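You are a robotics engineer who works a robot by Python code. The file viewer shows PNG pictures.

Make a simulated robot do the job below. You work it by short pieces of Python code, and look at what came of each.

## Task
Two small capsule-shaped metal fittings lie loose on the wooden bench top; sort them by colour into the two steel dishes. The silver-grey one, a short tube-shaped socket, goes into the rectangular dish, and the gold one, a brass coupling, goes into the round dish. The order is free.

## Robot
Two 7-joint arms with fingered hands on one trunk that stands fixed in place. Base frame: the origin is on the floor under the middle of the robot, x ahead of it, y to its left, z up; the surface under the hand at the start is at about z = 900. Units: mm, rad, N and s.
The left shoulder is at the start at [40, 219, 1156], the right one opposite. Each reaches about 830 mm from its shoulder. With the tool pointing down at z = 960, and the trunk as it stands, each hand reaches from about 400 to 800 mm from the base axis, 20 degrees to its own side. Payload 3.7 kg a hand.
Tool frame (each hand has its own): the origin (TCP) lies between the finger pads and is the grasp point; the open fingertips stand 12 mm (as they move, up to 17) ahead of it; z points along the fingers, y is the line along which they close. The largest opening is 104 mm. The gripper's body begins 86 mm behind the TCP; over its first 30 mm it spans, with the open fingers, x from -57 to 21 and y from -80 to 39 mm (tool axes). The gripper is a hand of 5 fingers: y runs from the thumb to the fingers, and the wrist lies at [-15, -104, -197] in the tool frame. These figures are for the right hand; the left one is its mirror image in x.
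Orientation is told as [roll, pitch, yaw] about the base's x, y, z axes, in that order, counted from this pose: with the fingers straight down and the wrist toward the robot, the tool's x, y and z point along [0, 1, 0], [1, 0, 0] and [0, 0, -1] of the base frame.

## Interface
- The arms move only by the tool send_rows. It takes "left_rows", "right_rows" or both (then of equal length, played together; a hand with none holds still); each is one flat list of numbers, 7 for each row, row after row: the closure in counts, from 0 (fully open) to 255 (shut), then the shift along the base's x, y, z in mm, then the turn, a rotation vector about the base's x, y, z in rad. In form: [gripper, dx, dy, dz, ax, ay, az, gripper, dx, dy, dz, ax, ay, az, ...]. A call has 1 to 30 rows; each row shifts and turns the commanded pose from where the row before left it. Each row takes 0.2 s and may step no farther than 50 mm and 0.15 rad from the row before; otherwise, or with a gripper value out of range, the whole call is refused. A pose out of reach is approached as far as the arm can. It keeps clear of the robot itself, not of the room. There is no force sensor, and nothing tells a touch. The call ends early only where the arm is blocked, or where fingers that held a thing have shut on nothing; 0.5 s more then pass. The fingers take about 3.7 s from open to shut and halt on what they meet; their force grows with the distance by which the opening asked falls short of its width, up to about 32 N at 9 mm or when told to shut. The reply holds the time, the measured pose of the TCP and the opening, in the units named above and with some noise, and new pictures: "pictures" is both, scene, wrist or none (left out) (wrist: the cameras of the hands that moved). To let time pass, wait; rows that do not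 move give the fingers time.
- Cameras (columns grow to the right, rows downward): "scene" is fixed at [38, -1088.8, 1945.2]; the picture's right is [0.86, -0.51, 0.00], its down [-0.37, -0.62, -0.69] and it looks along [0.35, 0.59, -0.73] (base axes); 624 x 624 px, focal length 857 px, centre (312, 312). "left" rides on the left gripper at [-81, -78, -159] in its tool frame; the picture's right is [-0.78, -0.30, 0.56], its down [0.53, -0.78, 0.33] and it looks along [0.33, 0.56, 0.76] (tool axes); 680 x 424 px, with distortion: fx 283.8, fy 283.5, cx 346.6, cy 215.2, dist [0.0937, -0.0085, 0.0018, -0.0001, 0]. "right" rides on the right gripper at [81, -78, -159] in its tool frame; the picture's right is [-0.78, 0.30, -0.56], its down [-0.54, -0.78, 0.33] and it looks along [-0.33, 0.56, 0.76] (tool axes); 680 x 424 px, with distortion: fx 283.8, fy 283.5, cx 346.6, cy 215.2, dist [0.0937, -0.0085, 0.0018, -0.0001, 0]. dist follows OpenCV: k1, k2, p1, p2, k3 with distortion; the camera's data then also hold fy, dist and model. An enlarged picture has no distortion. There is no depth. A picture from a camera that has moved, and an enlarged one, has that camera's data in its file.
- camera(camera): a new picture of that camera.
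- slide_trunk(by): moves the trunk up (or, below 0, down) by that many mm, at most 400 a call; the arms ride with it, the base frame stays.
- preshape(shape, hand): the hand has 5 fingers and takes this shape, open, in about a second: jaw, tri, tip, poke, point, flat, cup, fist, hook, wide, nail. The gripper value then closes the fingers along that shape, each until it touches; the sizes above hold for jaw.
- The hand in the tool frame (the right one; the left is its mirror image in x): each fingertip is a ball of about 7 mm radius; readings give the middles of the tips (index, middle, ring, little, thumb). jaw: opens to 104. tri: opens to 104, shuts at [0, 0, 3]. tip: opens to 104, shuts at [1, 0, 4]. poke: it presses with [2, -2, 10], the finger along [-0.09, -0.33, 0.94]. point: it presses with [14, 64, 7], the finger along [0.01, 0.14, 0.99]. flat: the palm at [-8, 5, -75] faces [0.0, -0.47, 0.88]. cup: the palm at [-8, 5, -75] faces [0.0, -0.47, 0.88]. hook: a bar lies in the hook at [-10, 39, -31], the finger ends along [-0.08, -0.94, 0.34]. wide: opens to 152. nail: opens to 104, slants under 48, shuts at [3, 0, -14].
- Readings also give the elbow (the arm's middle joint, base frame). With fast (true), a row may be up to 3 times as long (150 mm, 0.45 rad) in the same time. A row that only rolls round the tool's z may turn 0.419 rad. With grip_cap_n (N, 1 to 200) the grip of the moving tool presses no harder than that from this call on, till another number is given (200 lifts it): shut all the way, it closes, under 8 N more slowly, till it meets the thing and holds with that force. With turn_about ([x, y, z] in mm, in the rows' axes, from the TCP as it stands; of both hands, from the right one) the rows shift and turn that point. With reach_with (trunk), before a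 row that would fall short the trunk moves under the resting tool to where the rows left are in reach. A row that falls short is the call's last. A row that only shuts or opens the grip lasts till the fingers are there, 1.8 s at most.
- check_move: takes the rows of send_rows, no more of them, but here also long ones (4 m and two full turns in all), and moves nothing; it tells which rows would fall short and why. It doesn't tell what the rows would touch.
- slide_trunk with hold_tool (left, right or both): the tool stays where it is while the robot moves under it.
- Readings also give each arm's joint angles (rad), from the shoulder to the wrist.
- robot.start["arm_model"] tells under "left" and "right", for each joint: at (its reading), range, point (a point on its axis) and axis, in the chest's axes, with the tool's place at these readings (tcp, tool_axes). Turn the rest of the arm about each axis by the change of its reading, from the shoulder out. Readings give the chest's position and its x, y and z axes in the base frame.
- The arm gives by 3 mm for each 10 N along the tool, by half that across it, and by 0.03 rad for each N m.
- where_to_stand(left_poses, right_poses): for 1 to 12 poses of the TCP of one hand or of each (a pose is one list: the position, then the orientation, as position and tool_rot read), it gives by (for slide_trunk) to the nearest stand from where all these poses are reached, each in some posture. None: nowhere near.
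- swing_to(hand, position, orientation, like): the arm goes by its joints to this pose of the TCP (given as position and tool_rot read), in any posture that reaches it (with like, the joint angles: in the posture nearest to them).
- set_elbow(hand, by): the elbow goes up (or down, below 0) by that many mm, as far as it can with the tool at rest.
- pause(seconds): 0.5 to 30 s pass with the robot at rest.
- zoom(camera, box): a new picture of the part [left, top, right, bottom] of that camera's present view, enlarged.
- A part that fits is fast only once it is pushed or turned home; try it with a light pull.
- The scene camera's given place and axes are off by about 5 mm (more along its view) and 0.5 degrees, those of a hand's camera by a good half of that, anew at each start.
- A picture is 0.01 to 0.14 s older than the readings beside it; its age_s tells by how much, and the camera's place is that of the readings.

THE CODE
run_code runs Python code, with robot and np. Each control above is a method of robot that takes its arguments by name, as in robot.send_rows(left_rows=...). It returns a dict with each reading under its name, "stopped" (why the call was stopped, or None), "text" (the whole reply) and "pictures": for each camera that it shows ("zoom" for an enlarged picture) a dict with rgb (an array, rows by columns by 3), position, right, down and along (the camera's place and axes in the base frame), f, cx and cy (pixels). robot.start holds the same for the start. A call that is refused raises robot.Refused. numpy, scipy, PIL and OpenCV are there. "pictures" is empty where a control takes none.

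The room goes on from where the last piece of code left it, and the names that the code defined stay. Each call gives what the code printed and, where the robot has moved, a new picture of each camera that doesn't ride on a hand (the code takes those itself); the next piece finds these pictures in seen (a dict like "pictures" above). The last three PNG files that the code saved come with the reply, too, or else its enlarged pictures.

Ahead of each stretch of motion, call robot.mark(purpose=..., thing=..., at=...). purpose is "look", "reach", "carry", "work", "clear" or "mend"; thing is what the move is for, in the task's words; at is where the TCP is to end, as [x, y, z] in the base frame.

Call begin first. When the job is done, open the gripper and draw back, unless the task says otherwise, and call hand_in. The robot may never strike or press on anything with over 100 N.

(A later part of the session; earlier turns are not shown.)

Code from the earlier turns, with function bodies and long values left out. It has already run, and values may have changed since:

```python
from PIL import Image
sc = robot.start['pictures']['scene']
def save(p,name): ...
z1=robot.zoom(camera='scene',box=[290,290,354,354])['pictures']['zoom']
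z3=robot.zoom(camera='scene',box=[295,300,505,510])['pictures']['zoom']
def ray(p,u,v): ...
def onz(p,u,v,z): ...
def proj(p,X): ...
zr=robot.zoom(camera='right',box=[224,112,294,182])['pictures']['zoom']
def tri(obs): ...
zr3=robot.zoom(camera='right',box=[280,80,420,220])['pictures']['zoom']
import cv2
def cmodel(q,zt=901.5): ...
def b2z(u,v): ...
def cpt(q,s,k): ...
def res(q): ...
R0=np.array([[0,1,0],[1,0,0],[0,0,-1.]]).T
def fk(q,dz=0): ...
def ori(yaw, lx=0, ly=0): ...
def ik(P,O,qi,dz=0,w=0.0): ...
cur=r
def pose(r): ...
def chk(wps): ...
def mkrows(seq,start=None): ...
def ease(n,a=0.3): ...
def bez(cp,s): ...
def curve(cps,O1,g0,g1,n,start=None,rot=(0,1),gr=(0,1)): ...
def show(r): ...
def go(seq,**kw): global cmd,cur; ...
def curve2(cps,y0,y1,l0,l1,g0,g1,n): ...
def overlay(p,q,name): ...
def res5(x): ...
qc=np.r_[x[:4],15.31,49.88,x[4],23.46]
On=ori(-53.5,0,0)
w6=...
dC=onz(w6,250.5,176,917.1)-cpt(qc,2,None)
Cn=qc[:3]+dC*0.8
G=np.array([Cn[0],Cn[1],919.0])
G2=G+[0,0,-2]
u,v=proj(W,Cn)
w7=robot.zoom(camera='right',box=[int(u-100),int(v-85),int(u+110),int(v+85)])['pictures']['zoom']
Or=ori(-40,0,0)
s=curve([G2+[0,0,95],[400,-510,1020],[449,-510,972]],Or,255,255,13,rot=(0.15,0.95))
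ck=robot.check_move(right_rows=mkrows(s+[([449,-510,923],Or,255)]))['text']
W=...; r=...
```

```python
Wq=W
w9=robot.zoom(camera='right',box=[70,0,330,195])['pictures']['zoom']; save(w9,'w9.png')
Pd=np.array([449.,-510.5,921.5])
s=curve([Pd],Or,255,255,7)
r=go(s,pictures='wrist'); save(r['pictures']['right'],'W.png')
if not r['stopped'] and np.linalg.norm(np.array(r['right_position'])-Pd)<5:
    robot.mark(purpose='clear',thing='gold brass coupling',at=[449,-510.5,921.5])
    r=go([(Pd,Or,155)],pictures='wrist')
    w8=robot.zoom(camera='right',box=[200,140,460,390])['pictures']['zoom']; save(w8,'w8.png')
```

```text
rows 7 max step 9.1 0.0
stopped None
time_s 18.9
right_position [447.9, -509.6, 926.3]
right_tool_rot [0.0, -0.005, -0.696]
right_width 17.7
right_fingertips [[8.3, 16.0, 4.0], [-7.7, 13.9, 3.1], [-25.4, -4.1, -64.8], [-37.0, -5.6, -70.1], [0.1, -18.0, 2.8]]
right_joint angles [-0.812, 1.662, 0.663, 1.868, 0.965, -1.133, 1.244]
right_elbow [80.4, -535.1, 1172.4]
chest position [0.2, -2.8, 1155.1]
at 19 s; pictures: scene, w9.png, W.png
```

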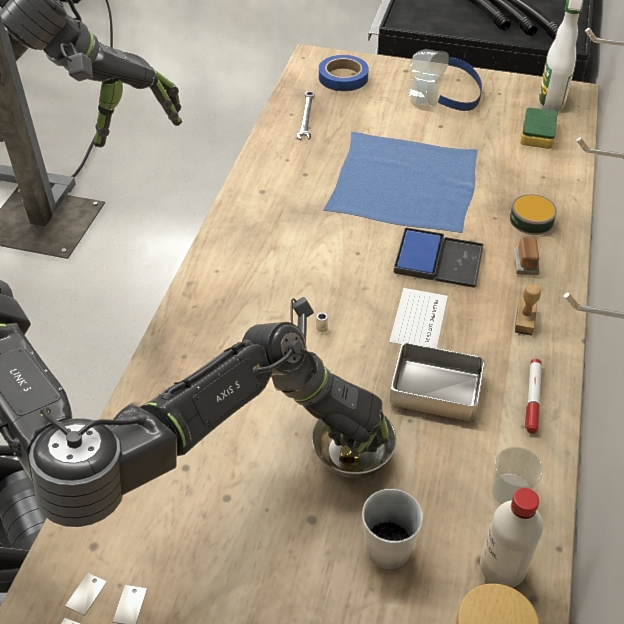

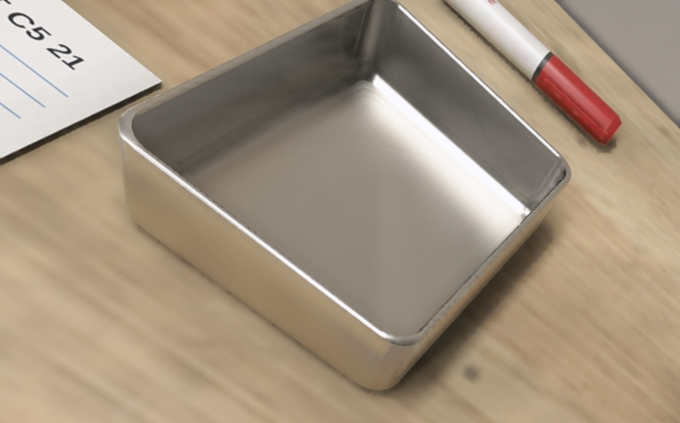

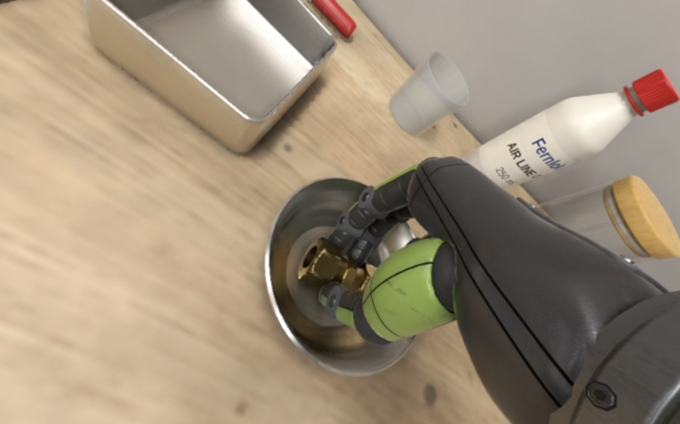

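```python
Pd2=Pd+[0,0,2]
robot.mark(purpose='clear',thing='gold brass coupling',at=[449,-510.5,923.5])
r=go([(Pd2,Or,200),(Pd2,Or,150)],pictures='none')
w8=robot.zoom(camera='right',box=[200,140,460,390])['pictures']['zoom']; save(w8,'w8.png')
print('rect',tri([(z3,323,130),(w9,123,122)]),tri([(z3,289,263),(w9,404,341)]),tri([(z3,536,312),(w9,569,170)]))
print('card',tri([(z3,281,125),(zr3,232,208)]),tri([(zr3,325,206),(w9,162,83)]))
print(onz(w9,123,122,942),onz(w9,404,341,942),onz(w9,569,170,942))
```

```text
rows 2 max step 2.0 0.0
stopped None
time_s 20.3
right_position [448.9, -510.8, 926.2]
right_tool_rot [-0.001, 0.002, -0.697]
right_width 43.5
right_fingertips [[9.3, 28.7, 3.7], [-8.3, 29.3, 3.8], [-25.9, -6.7, -58.3], [-36.9, -8.7, -63.0], [0.0, -29.6, 2.7]]
right_joint angles [-0.812, 1.66, 0.663, 1.869, 0.969, -1.136, 1.241]
right_elbow [80.4, -535.1, 1172.4]
chest position [1.5, -2.9, 1155.2]
rect (array([ 610.87, -400.49,  942.98]), [1.3, 1.3]) (array([ 544.68, -465.83,  943.38]), [0.6, 0.6]) (array([ 631.61, -552.93,  943.32]), [0.2, 0.2])
card (array([ 615.59, -358.87,  903.44]), [1.1, 1.1]) (array([ 672.22, -413.58,  900.93]), [0.5, 0.5])
[ 613.39 -400.1   942.  ] [ 546.09 -466.41  942.  ] [ 633.23 -554.07  942.  ]
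at 20 s; pictures: scene, w8.png
```

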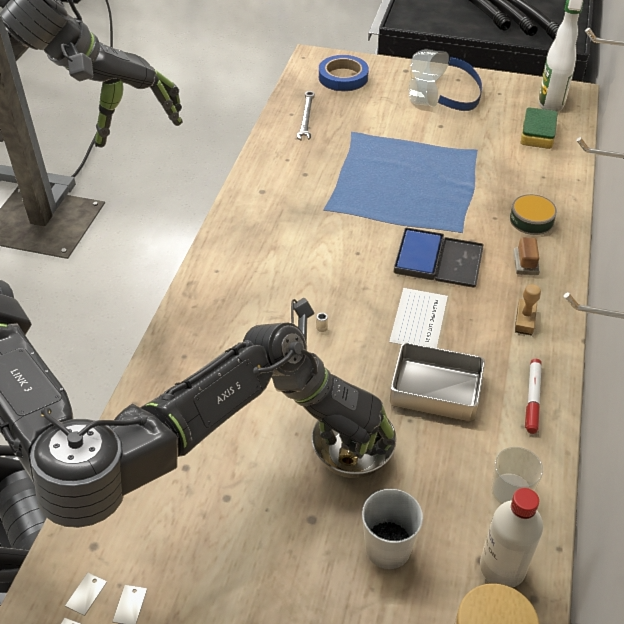

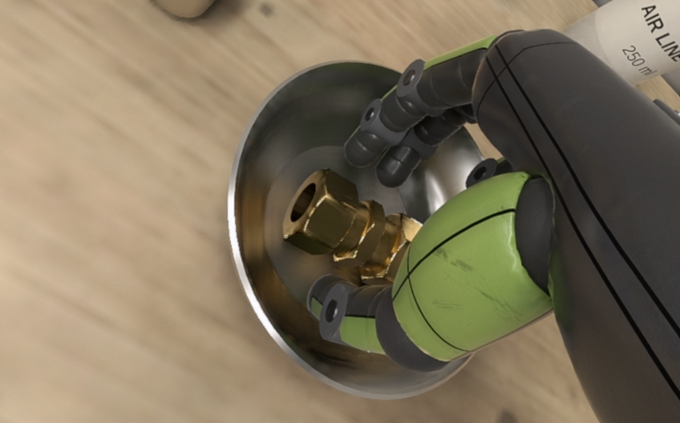

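```python
Os=ori(-35,0,0); So=np.array([537.,-276,917])
s=curve([Pd2+[0,0,125],[525,-310,1030],[537,-276,963]],Os,150,125,14,rot=(0.2,0.95),gr=(0.35,0.8))
for P,O,g in s: print(P,round(g))
Oq=ori(-45,0,0)
ck=robot.check_move(right_rows=mkrows(s+[([537,-276,920],Os,125),([537,-276,985],Os,125),([621,-477,985],Oq,125),([621,-477,924],Oq,125)]))['text']; print(ck)
def ovs(p,c,name,zt=929,zb=903):
    im=cv2.resize(np.ascontiguousarray(p['rgb']),None,fx=2,fy=2,interpolation=cv2.INTER_CUBIC)
    for z in (zt,zb):
        pts=np.array([proj(p,[c[0]+9.2*np.cos(a),c[1]+9.2*np.sin(a),z]) for a in np.linspace(0,2*np.pi,40)])*2
        cv2.polylines(im,[pts.astype(np.int32)],True,(255,0,0),1)
    P,O=pose(cur); T=O.as_matrix()@R0
    for t in cur['right_fingertips']:
        X=P+T@np.array(t); c_=proj(p,X)*2; cv2.circle(im,tuple(map(int,c_)),int(2*7*p['f']/((X-p['position'])@p['along'])),(0,255,255),1)
    Image.fromarray(im).save(name)
if ck.startswith('every'):
    robot.mark(purpose='reach',thing='silver-grey socket',at=[537,-276,921])
    r=go(s,pictures='wrist'); W=r['pictures']['right']; save(W,'W.png'); u,v=proj(W,So)
    w10=robot.zoom(camera='right',box=[int(u-80),int(v-65),int(u+100),int(v+65)])['pictures']['zoom']; ovs(w10,So,'ov.png')
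```

```text
[ 449.05 -510.37  928.85] 150
[ 449.76 -508.5   944.04] 150
[ 452.64 -500.89  965.66] 150
[ 458.88 -484.4   987.  ] 150
[ 467.5  -461.62 1002.2 ] 150
[ 477.17 -436.03 1011.12] 146
[ 487.24 -409.35 1015.06] 142
[ 497.39 -382.41 1014.93] 138
[ 507.43 -355.69 1011.15] 134
[ 517.19 -329.65 1003.68] 130
[ 526.07 -305.84  992.42] 126
[ 532.61 -288.13  979.05] 125
[ 536.07 -278.62  967.57] 125
[ 537. -276.  963.] 125
rows 18 max step 217.8 0.175
every row is in reach
right fingertips at the last pose, as now bent (base frame): [[648.0, -491.0, 922.0], [636.0, -503.0, 922.0], [598.0, -490.0, 984.0], [589.0, -497.0, 989.0], [599.0, -456.0, 923.0]]
rows 14 max step 28.8 0.011
stopped None
time_s 23.5
right_position [535.7, -276.3, 965.3]
right_tool_rot [-0.002, 0.001, -0.614]
right_width 51.3
right_fingertips [[9.6, 33.0, 4.2], [-7.9, 33.1, 3.9], [-25.8, -6.7, -54.9], [-36.0, -8.8, -61.5], [0.2, -34.1, 2.1]]
right_joint angles [-1.028, 2.386, 0.864, 1.847, 1.187, -1.227, 1.761]
right_elbow [250.5, -426.3, 1271.5]
chest position [1.8, -2.3, 1154.8]
at 24 s; pictures: scene, W.png, ov.png
```

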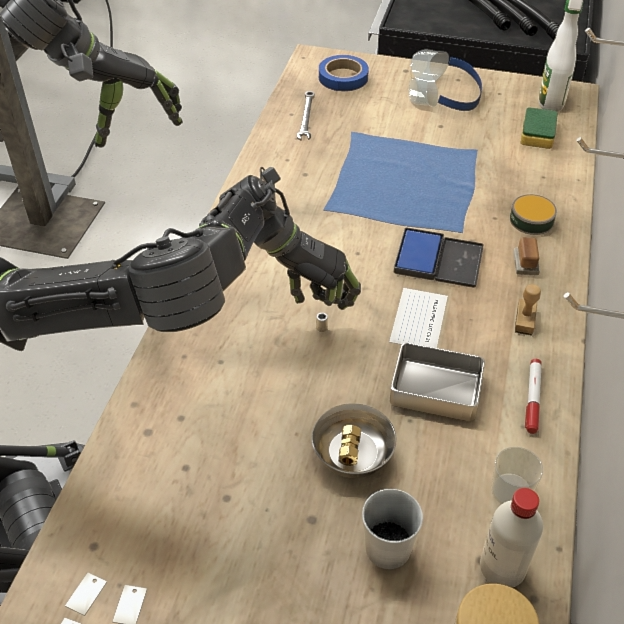

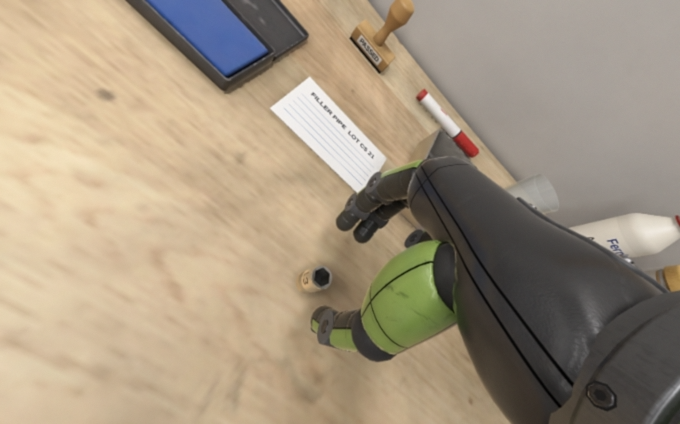

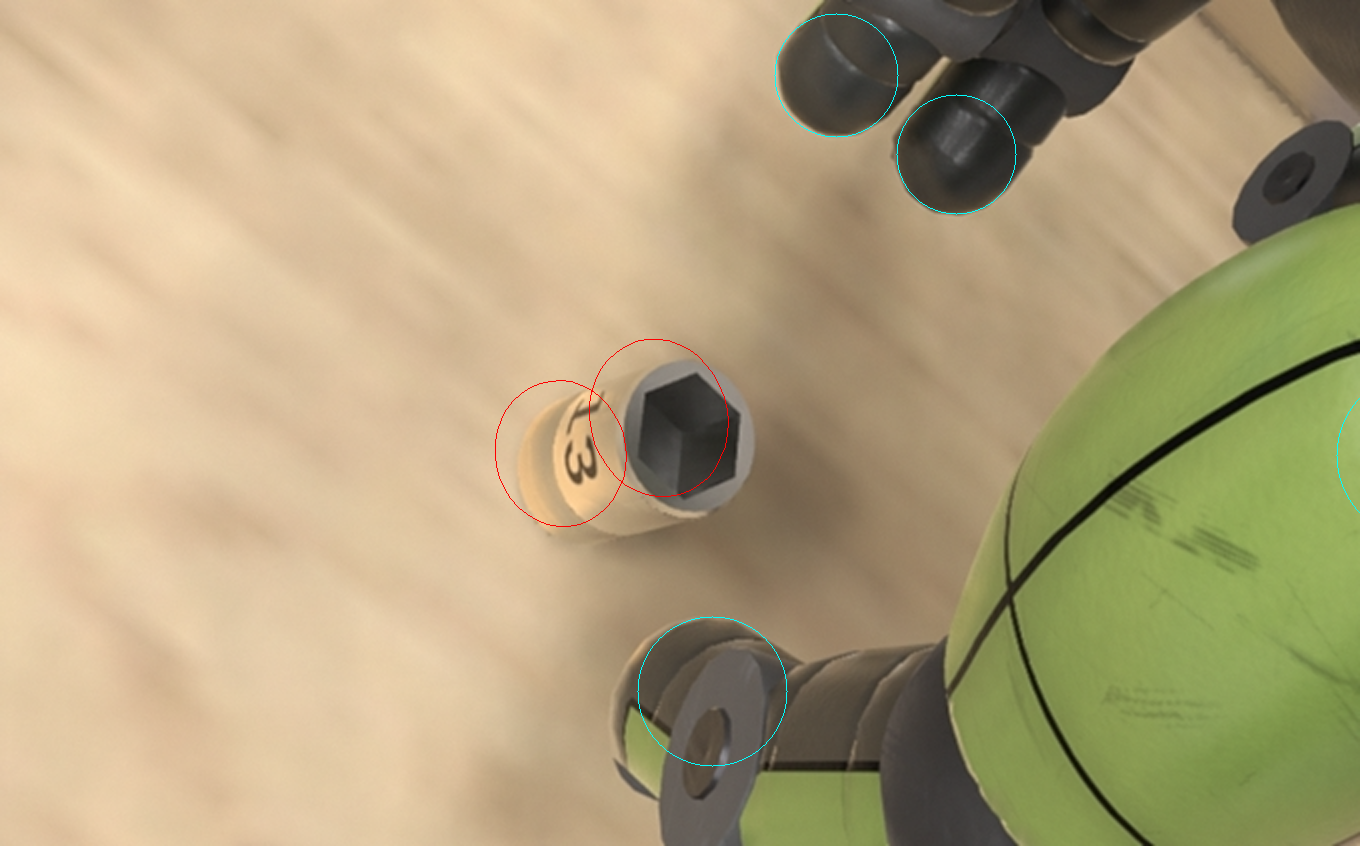

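```python
print(tri([(z1,313,259),(w10,345,218)]),tri([(zr,352,178),(w10,345,218)]),tri([(z1,313,259),(zr,352,178),(w10,345,218)]))
for z in (928,930,932): print(onz(w10,345,218,z))
q=np.array(cur['right_joint angles'])
for P,O in [([535,-279,z],Os) for z in (955,945,935,921,950,985)]+[([560,-330,1000],ori(-38)),([590,-400,1000],ori(-42)),([621,-477,975],Oq),([621,-477,950],Oq),([621,-477,925],Oq)]:
    q,e=ik(np.array(P,float),O,q); print(P,q,round(e,1),fk(q)[2][3])
```

```text
(array([ 534.74, -278.16,  931.74]), [0.7, 0.7]) (array([ 533.7 , -276.09,  934.39]), [0.2, 0.2]) (array([ 534.91, -277.19,  932.03]), [1.2, 1.4, 1.0])
[ 534.37 -280.09  928.  ]
[ 534.2 -278.9  930. ]
[ 534.04 -277.71  932.  ]
[535, -279, 955] [-1.05  2.37  0.85  1.84  1.16 -1.2   1.77] 0.0 [ 253.51 -428.3  1263.12]
[535, -279, 945] [-1.07  2.38  0.84  1.84  1.14 -1.19  1.78] 0.0 [ 256.28 -427.58 1258.9 ]
[535, -279, 935] [-1.09  2.38  0.84  1.84  1.12 -1.18  1.8 ] 0.0 [ 259.09 -426.74 1254.57]
[535, -279, 921] [-1.12  2.39  0.83  1.84  1.09 -1.16  1.83] 0.0 [ 263.07 -425.4  1248.3 ]
[535, -279, 950] [-1.06  2.37  0.85  1.84  1.15 -1.2   1.78] 0.0 [ 254.88 -428.08 1260.79]
[535, -279, 985] [-0.99  2.36  0.88  1.84  1.22 -1.24  1.71] 0.0 [ 245.51 -430.07 1274.62]
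[560, -330, 1000] [-0.98  2.32  0.87  1.69  1.26 -1.21  1.56] 0.0 [ 235.99 -441.11 1270.45]
[590, -400, 1000] [-1.03  2.29  0.86  1.47  1.3  -1.15  1.4 ] 0.0 [ 235.52 -447.58 1257.81]
[621, -477, 975] [-1.12  2.33  0.77  1.15  1.43 -0.98  1.21] 0.0 [ 252.54 -438.7  1242.17]
[621, -477, 950] [-1.12  2.37  0.65  1.15  1.48 -0.88  1.26] 0.0 [ 259.89 -430.64 1243.94]
[621, -477, 925] [-1.12  2.44  0.49  1.15  1.56 -0.76  1.3 ] 0.0 [ 271.06 -416.84 1247.47]
at 24 s; pictures: none, as the robot has not moved
```

```python
So=np.array([534.3,-278.4,917]); Gs=np.array([535.2,-278.4,920.5])
s=curve([Gs+[0,0,20],Gs],Os,125,125,6)
robot.mark(purpose='reach',thing='silver-grey socket',at=[float(x) for x in Gs])
r=go(s,pictures='wrist'); W=r['pictures']['right']; u,v=proj(W,So)
w11=robot.zoom(camera='right',box=[int(u-80),int(v-75),int(u+100),int(v+75)])['pictures']['zoom']; ovs(w11,So,'ov.png',931,903)
```

```text
rows 6 max step 8.9 0.0
stopped None
time_s 25.3
right_position [534.7, -278.7, 923.7]
right_tool_rot [-0.002, 0.001, -0.614]
right_width 51.3
right_fingertips [[9.6, 33.0, 4.2], [-7.9, 33.1, 3.9], [-25.8, -6.7, -54.9], [-36.0, -8.8, -61.5], [0.2, -34.1, 2.1]]
right_joint angles [-1.084, 2.414, 0.784, 1.847, 1.108, -1.147, 1.857]
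right_elbow [263.7, -420.8, 1258.2]
chest position [3.0, -2.4, 1155.8]
at 25 s; pictures: scene, ov.png
```

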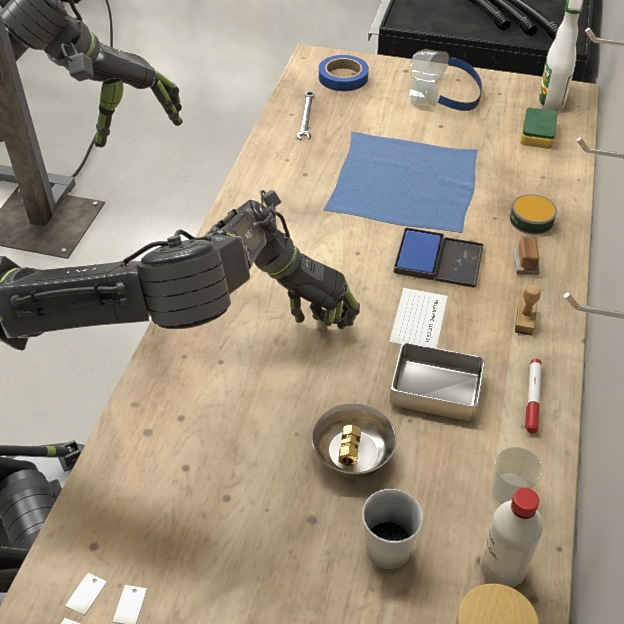

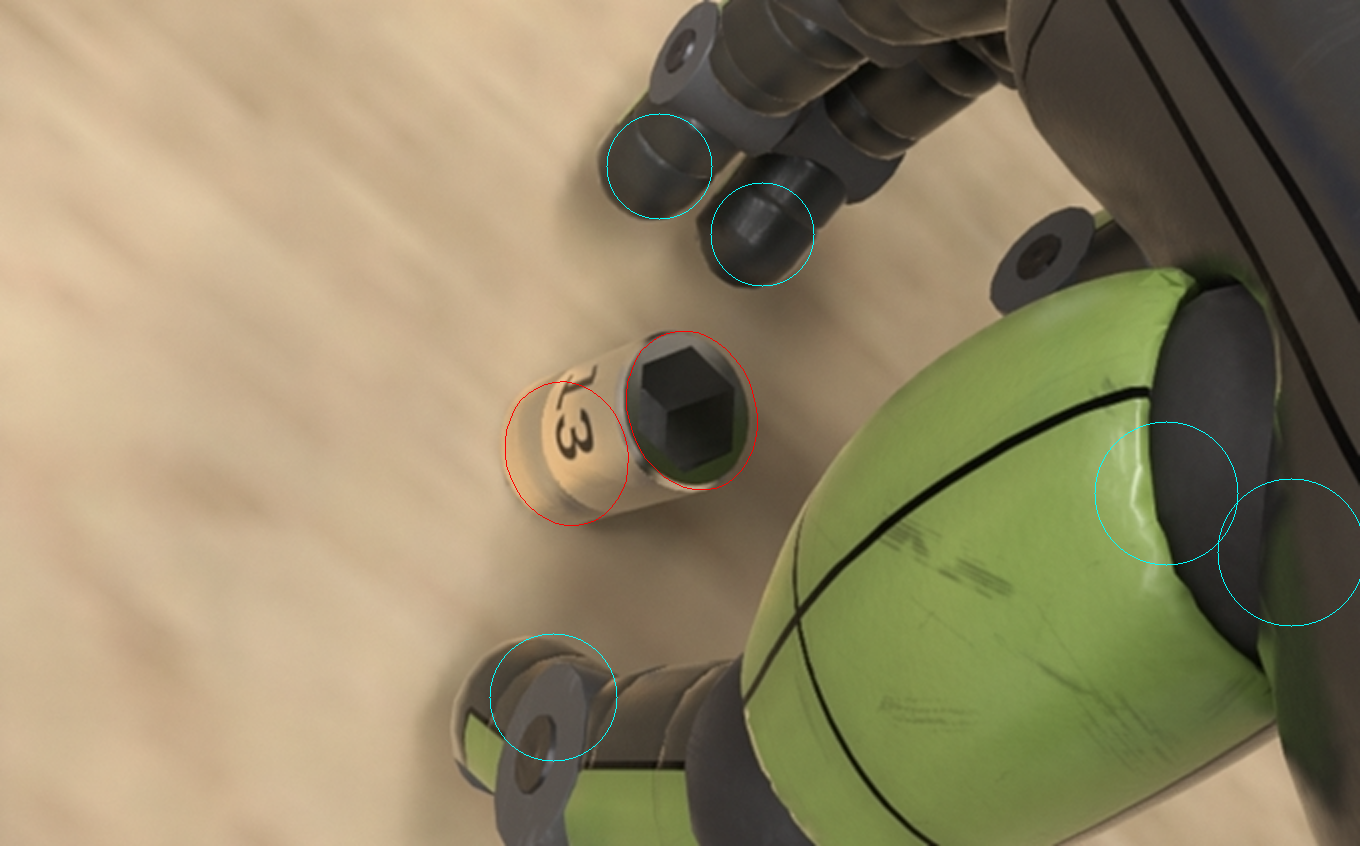

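```python
Gs2=Gs+[0,0,-3]
r=go([(Gs2,Os,145),(Gs2,Os,255)],grip_cap_n=9,pictures='wrist'); W=r['pictures']['right']; u,v=proj(W,So)
w12=robot.zoom(camera='right',box=[int(u-80),int(v-75),int(u+100),int(v+75)])['pictures']['zoom']; ovs(w12,So,'ov.png',931,903)
```

```text
rows 2 max step 3.0 0.0
stopped None
time_s 28.0
right_position [534.9, -277.3, 919.6]
right_tool_rot [-0.002, 0.001, -0.614]
right_width 7.9
right_fingertips [[9.1, 7.2, 4.6], [-8.7, 11.6, 4.0], [-25.1, -7.0, -60.6], [-35.6, -7.0, -66.4], [1.0, -13.9, 2.8]]
right_joint angles [-1.089, 2.414, 0.782, 1.845, 1.105, -1.143, 1.859]
right_elbow [264.7, -420.8, 1257.5]
chest position [3.0, -2.4, 1155.8]
at 28 s; pictures: scene, ov.png
```

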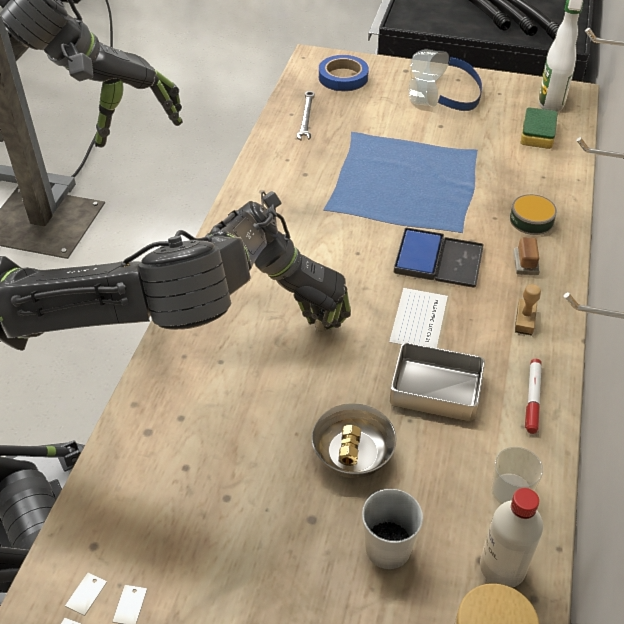

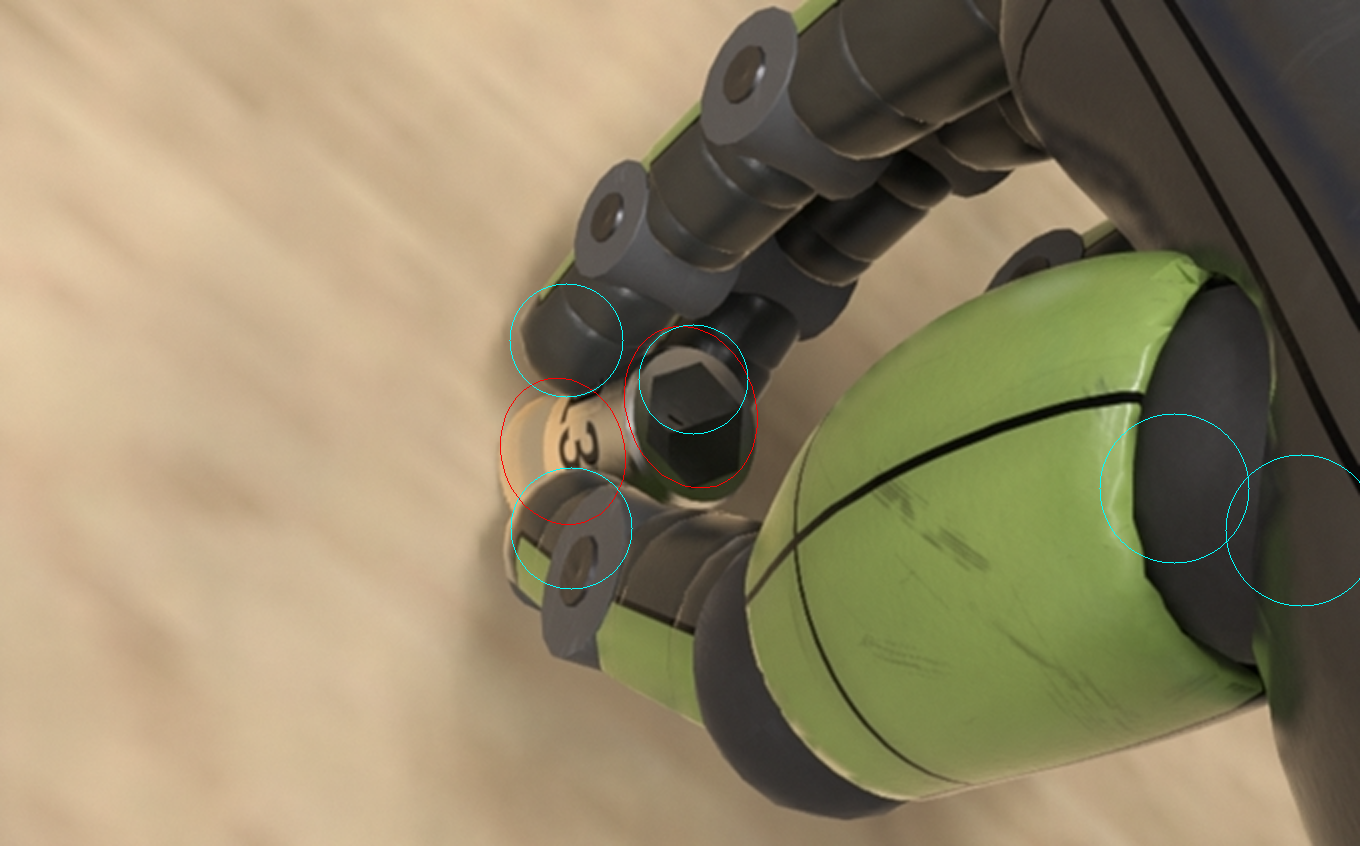

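```python
Q=np.array([622.,-473.5,973])
s=curve([Gs2+[0,0,95],[600,-425,1020],Q],Oq,255,255,13,rot=(0.15,0.95))
ck=robot.check_move(right_rows=mkrows(s+curve([[622,-473.5,920]],Oq,255,255,7,start=(Q,Oq))))['text']; print(ck)
if ck.startswith('every'):
    robot.mark(purpose='carry',thing='silver-grey socket',at=[622,-473.5,922])
    r=go(s,pictures='wrist'); W=r['pictures']['right']; save(W,'W.png')
    w13=robot.zoom(camera='right',box=[190,150,450,400])['pictures']['zoom']
    im=cv2.resize(np.ascontiguousarray(w13['rgb']),None,fx=2,fy=2,interpolation=cv2.INTER_CUBIC)
    RC=np.array([[610.9,-400.5],[544.7,-465.8],[631.6,-552.9],[697.8,-487.6]])
    for z in (943,906):
        pts=np.array([proj(w13,[*c,z]) for c in RC])*2
        cv2.polylines(im,[pts.astype(np.int32)],True,(255,0,0),1)
    Image.fromarray(im).save('ov.png')
```

```text
rows 20 max step 25.8 0.021
every row is in reach
right fingertips at the last pose, as now bent (base frame): [[633.0, -472.0, 918.0], [624.0, -488.0, 918.0], [599.0, -486.0, 982.0], [591.0, -494.0, 988.0], [612.0, -463.0, 919.0]]
rows 13 max step 25.8 0.021
stopped None
time_s 31.1
right_position [621.5, -473.5, 975.2]
right_tool_rot [-0.004, 0.001, -0.787]
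right_width 7.6
right_fingertips [[9.1, 7.2, 4.6], [-8.9, 11.2, 4.4], [-25.2, -4.4, -65.6], [-37.1, -5.4, -70.4], [1.2, -14.2, 2.6]]
right_joint angles [-1.11, 2.334, 0.77, 1.175, 1.419, -0.995, 1.23]
right_elbow [250.5, -441.9, 1246.5]
chest position [1.7, -2.4, 1156.9]
at 31 s; pictures: scene, W.png, ov.png
```

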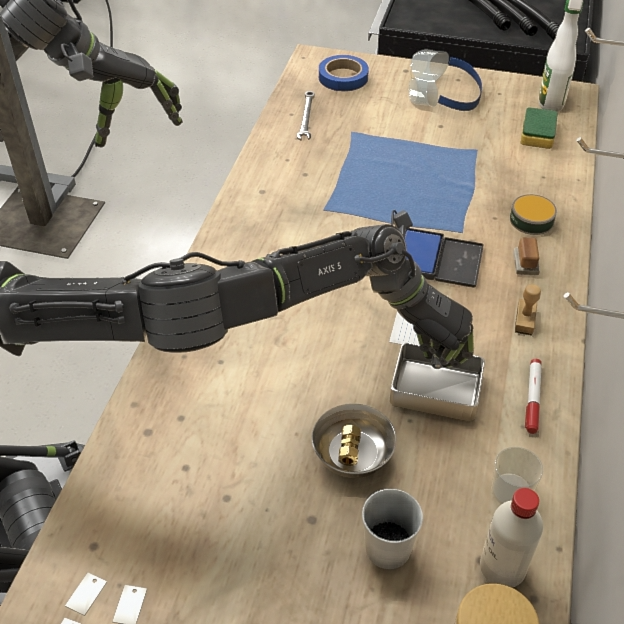

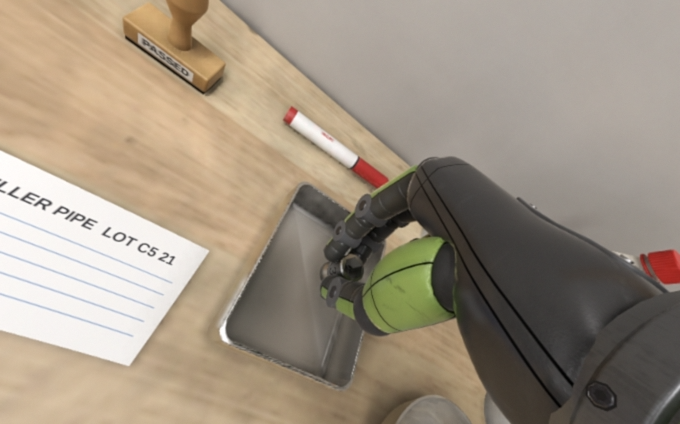

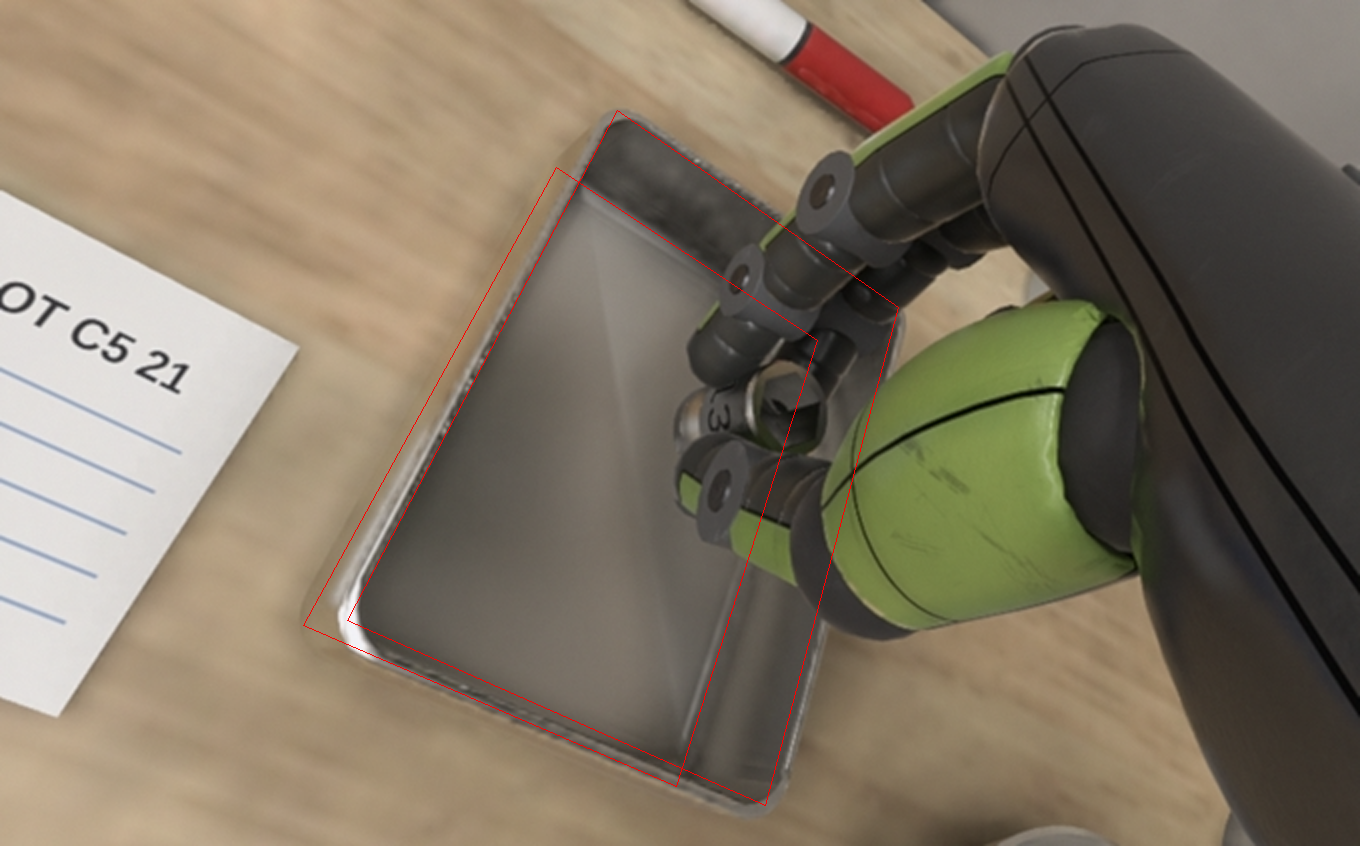

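```python
Qd=np.array([622,-473.5,920.5])
r=go(curve([Qd],Oq,255,255,8),pictures='none')
w14=robot.zoom(camera='right',box=[190,130,470,400])['pictures']['zoom']; save(w14,'w14.png')
zz=robot.zoom(camera='scene',box=[375,310,505,440])['pictures']['zoom']; save(zz,'zz.png')
```

```text
rows 8 max step 8.3 0.0
stopped None
time_s 33.3
right_position [621.5, -473.4, 923.0]
right_tool_rot [-0.004, 0.0, -0.785]
right_width 7.3
right_fingertips [[7.9, 7.9, 4.0], [-8.9, 11.2, 4.4], [-25.2, -4.4, -65.6], [-37.1, -5.4, -70.4], [1.2, -14.2, 2.6]]
right_joint angles [-1.155, 2.391, 0.616, 1.166, 1.456, -0.84, 1.325]
right_elbow [266.5, -424.9, 1239.0]
chest position [1.4, -2.1, 1156.6]
at 33 s; pictures: scene, w14.png, zz.png
```

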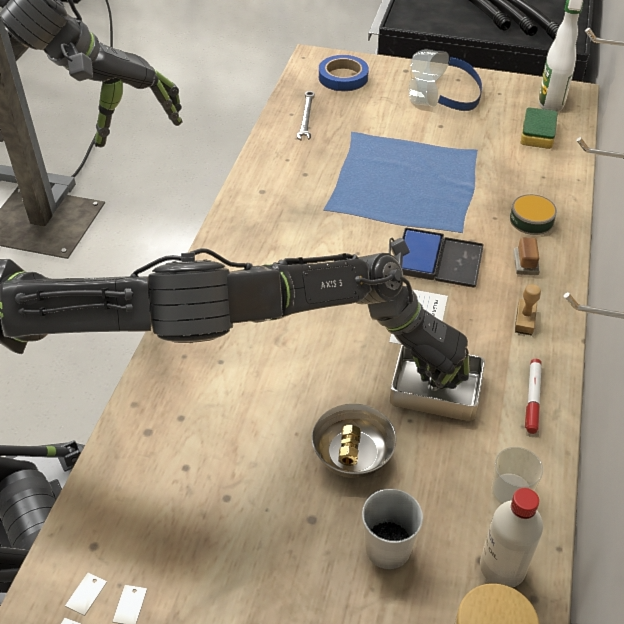

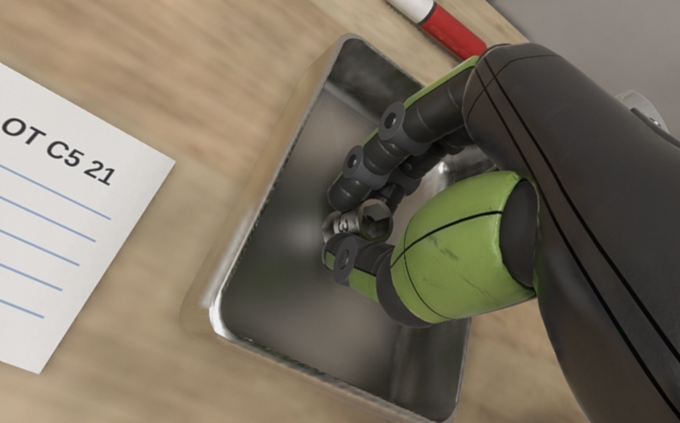

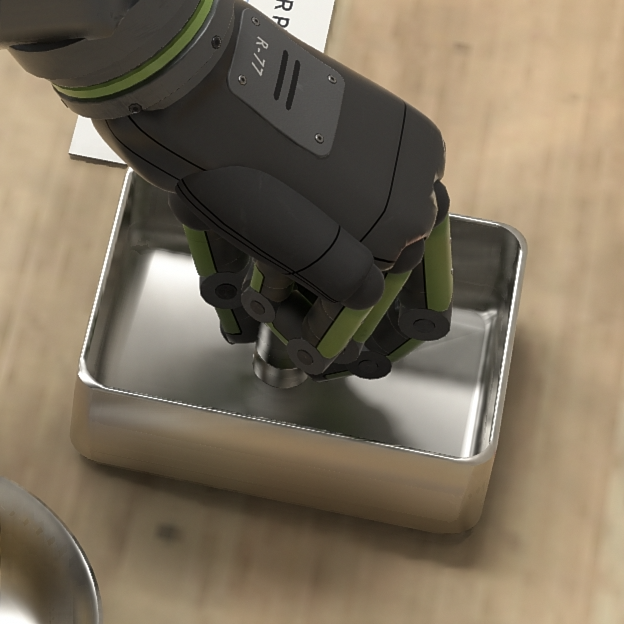

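```python
robot.mark(purpose='clear',thing='silver-grey socket',at=[622,-473.5,919.5])
Qe=Qd+[0,0,-1]
r=go([(Qe,Oq,225),(Qe,Oq,160)],pictures='none')
w14=robot.zoom(camera='right',box=[190,130,470,400])['pictures']['zoom']; save(w14,'w14.png')
```

```text
rows 2 max step 1.0 0.0
stopped None
time_s 34.9
right_position [621.1, -474.3, 922.3]
right_tool_rot [-0.003, 0.0, -0.788]
right_width 37.0
right_fingertips [[8.9, 26.4, 4.3], [-7.9, 26.3, 4.4], [-25.6, -6.9, -56.8], [-36.3, -7.5, -61.8], [0.1, -28.1, 3.7]]
right_joint angles [-1.157, 2.389, 0.614, 1.171, 1.45, -0.838, 1.33]
right_elbow [266.5, -424.9, 1239.0]
chest position [1.7, -2.4, 1156.6]
at 35 s; pictures: scene, w14.png
```

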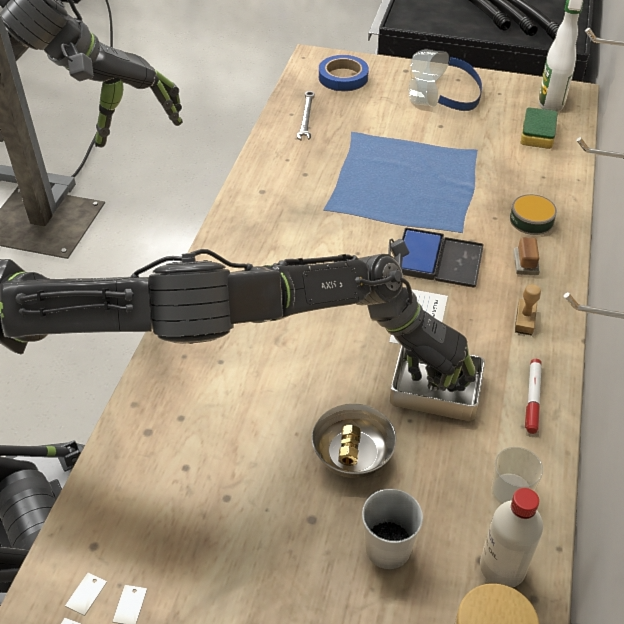

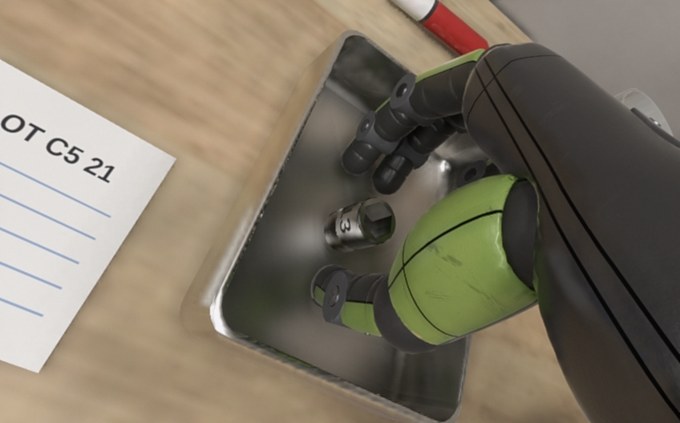

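```python
E=np.array([545.,-415,1085])
s=curve([Qe+[0,0,90],Qe+[-5,4,140],E],Oq,160,0,13,gr=(0.3,0.85))
ck=robot.check_move(right_rows=mkrows(s))['text']; print(ck)
if ck.startswith('every'):
    robot.mark(purpose='clear',thing='silver-grey socket',at=[float(x) for x in E])
    r=go(s,pictures='none')
    zz=robot.zoom(camera='scene',box=[295,300,505,510])['pictures']['zoom']; save(zz,'zz.png')
    S=robot.camera(camera='scene')['pictures']['scene']
    Image.fromarray(np.clip(np.abs(S['rgb'].astype(int)-sc['rgb'].astype(int))*2,0,255).astype(np.uint8)).save('diff.png')
```

```text
rows 13 max step 20.9 0.0
every row is in reach
right fingertips at the last pose, as now bent (base frame): [[569.0, -427.0, 1083.0], [557.0, -439.0, 1083.0], [522.0, -427.0, 1144.0], [513.0, -434.0, 1149.0], [525.0, -395.0, 1084.0]]
rows 13 max step 20.9 0.0
stopped None
time_s 37.8
right_position [544.6, -414.1, 1088.4]
right_tool_rot [-0.003, -0.001, -0.788]
right_width 97.7
right_fingertips [[9.3, 58.2, 2.5], [-7.2, 59.4, 4.3], [-25.0, -6.8, -56.1], [-36.3, -7.5, -61.8], [-0.6, -59.5, 2.2]]
right_joint angles [-0.641, 2.302, 0.606, 1.583, 1.499, -1.22, 1.361]
right_elbow [183.9, -448.5, 1324.6]
chest position [1.8, -1.3, 1156.5]
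at 38 s; pictures: scene, zz.png, diff.png
```

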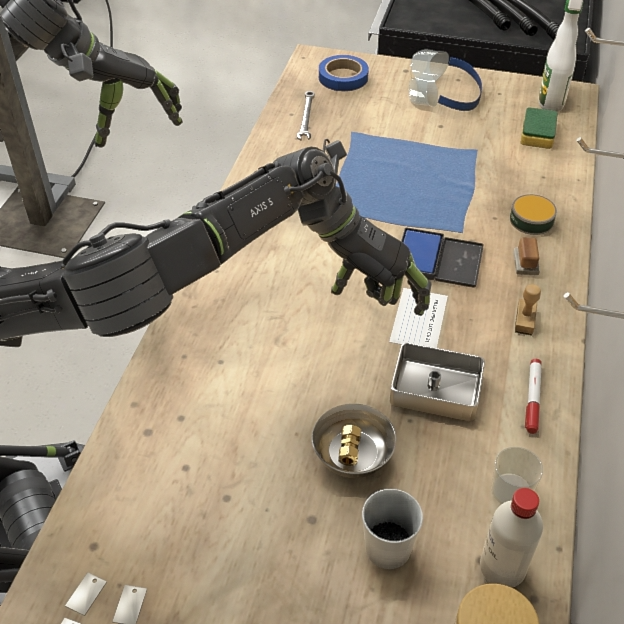

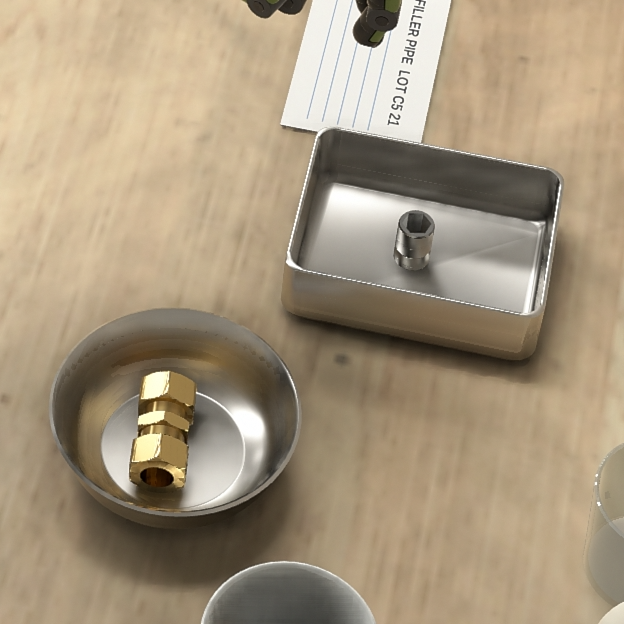

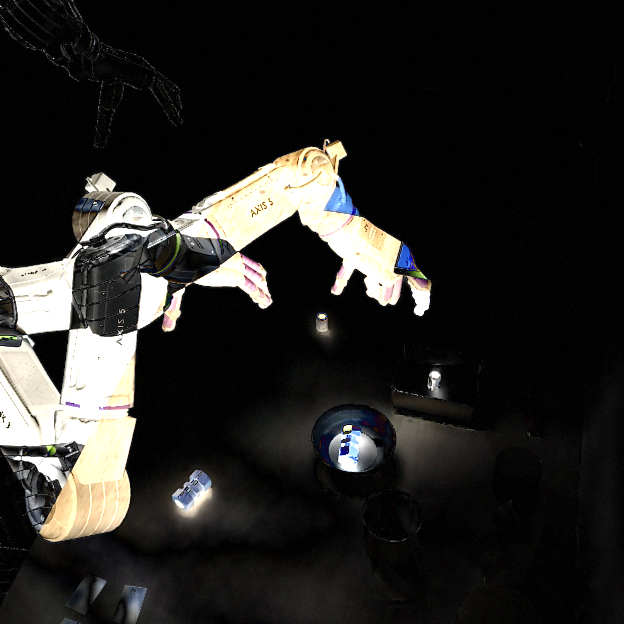

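Request:
hand_in()

```text
Handed in.
```

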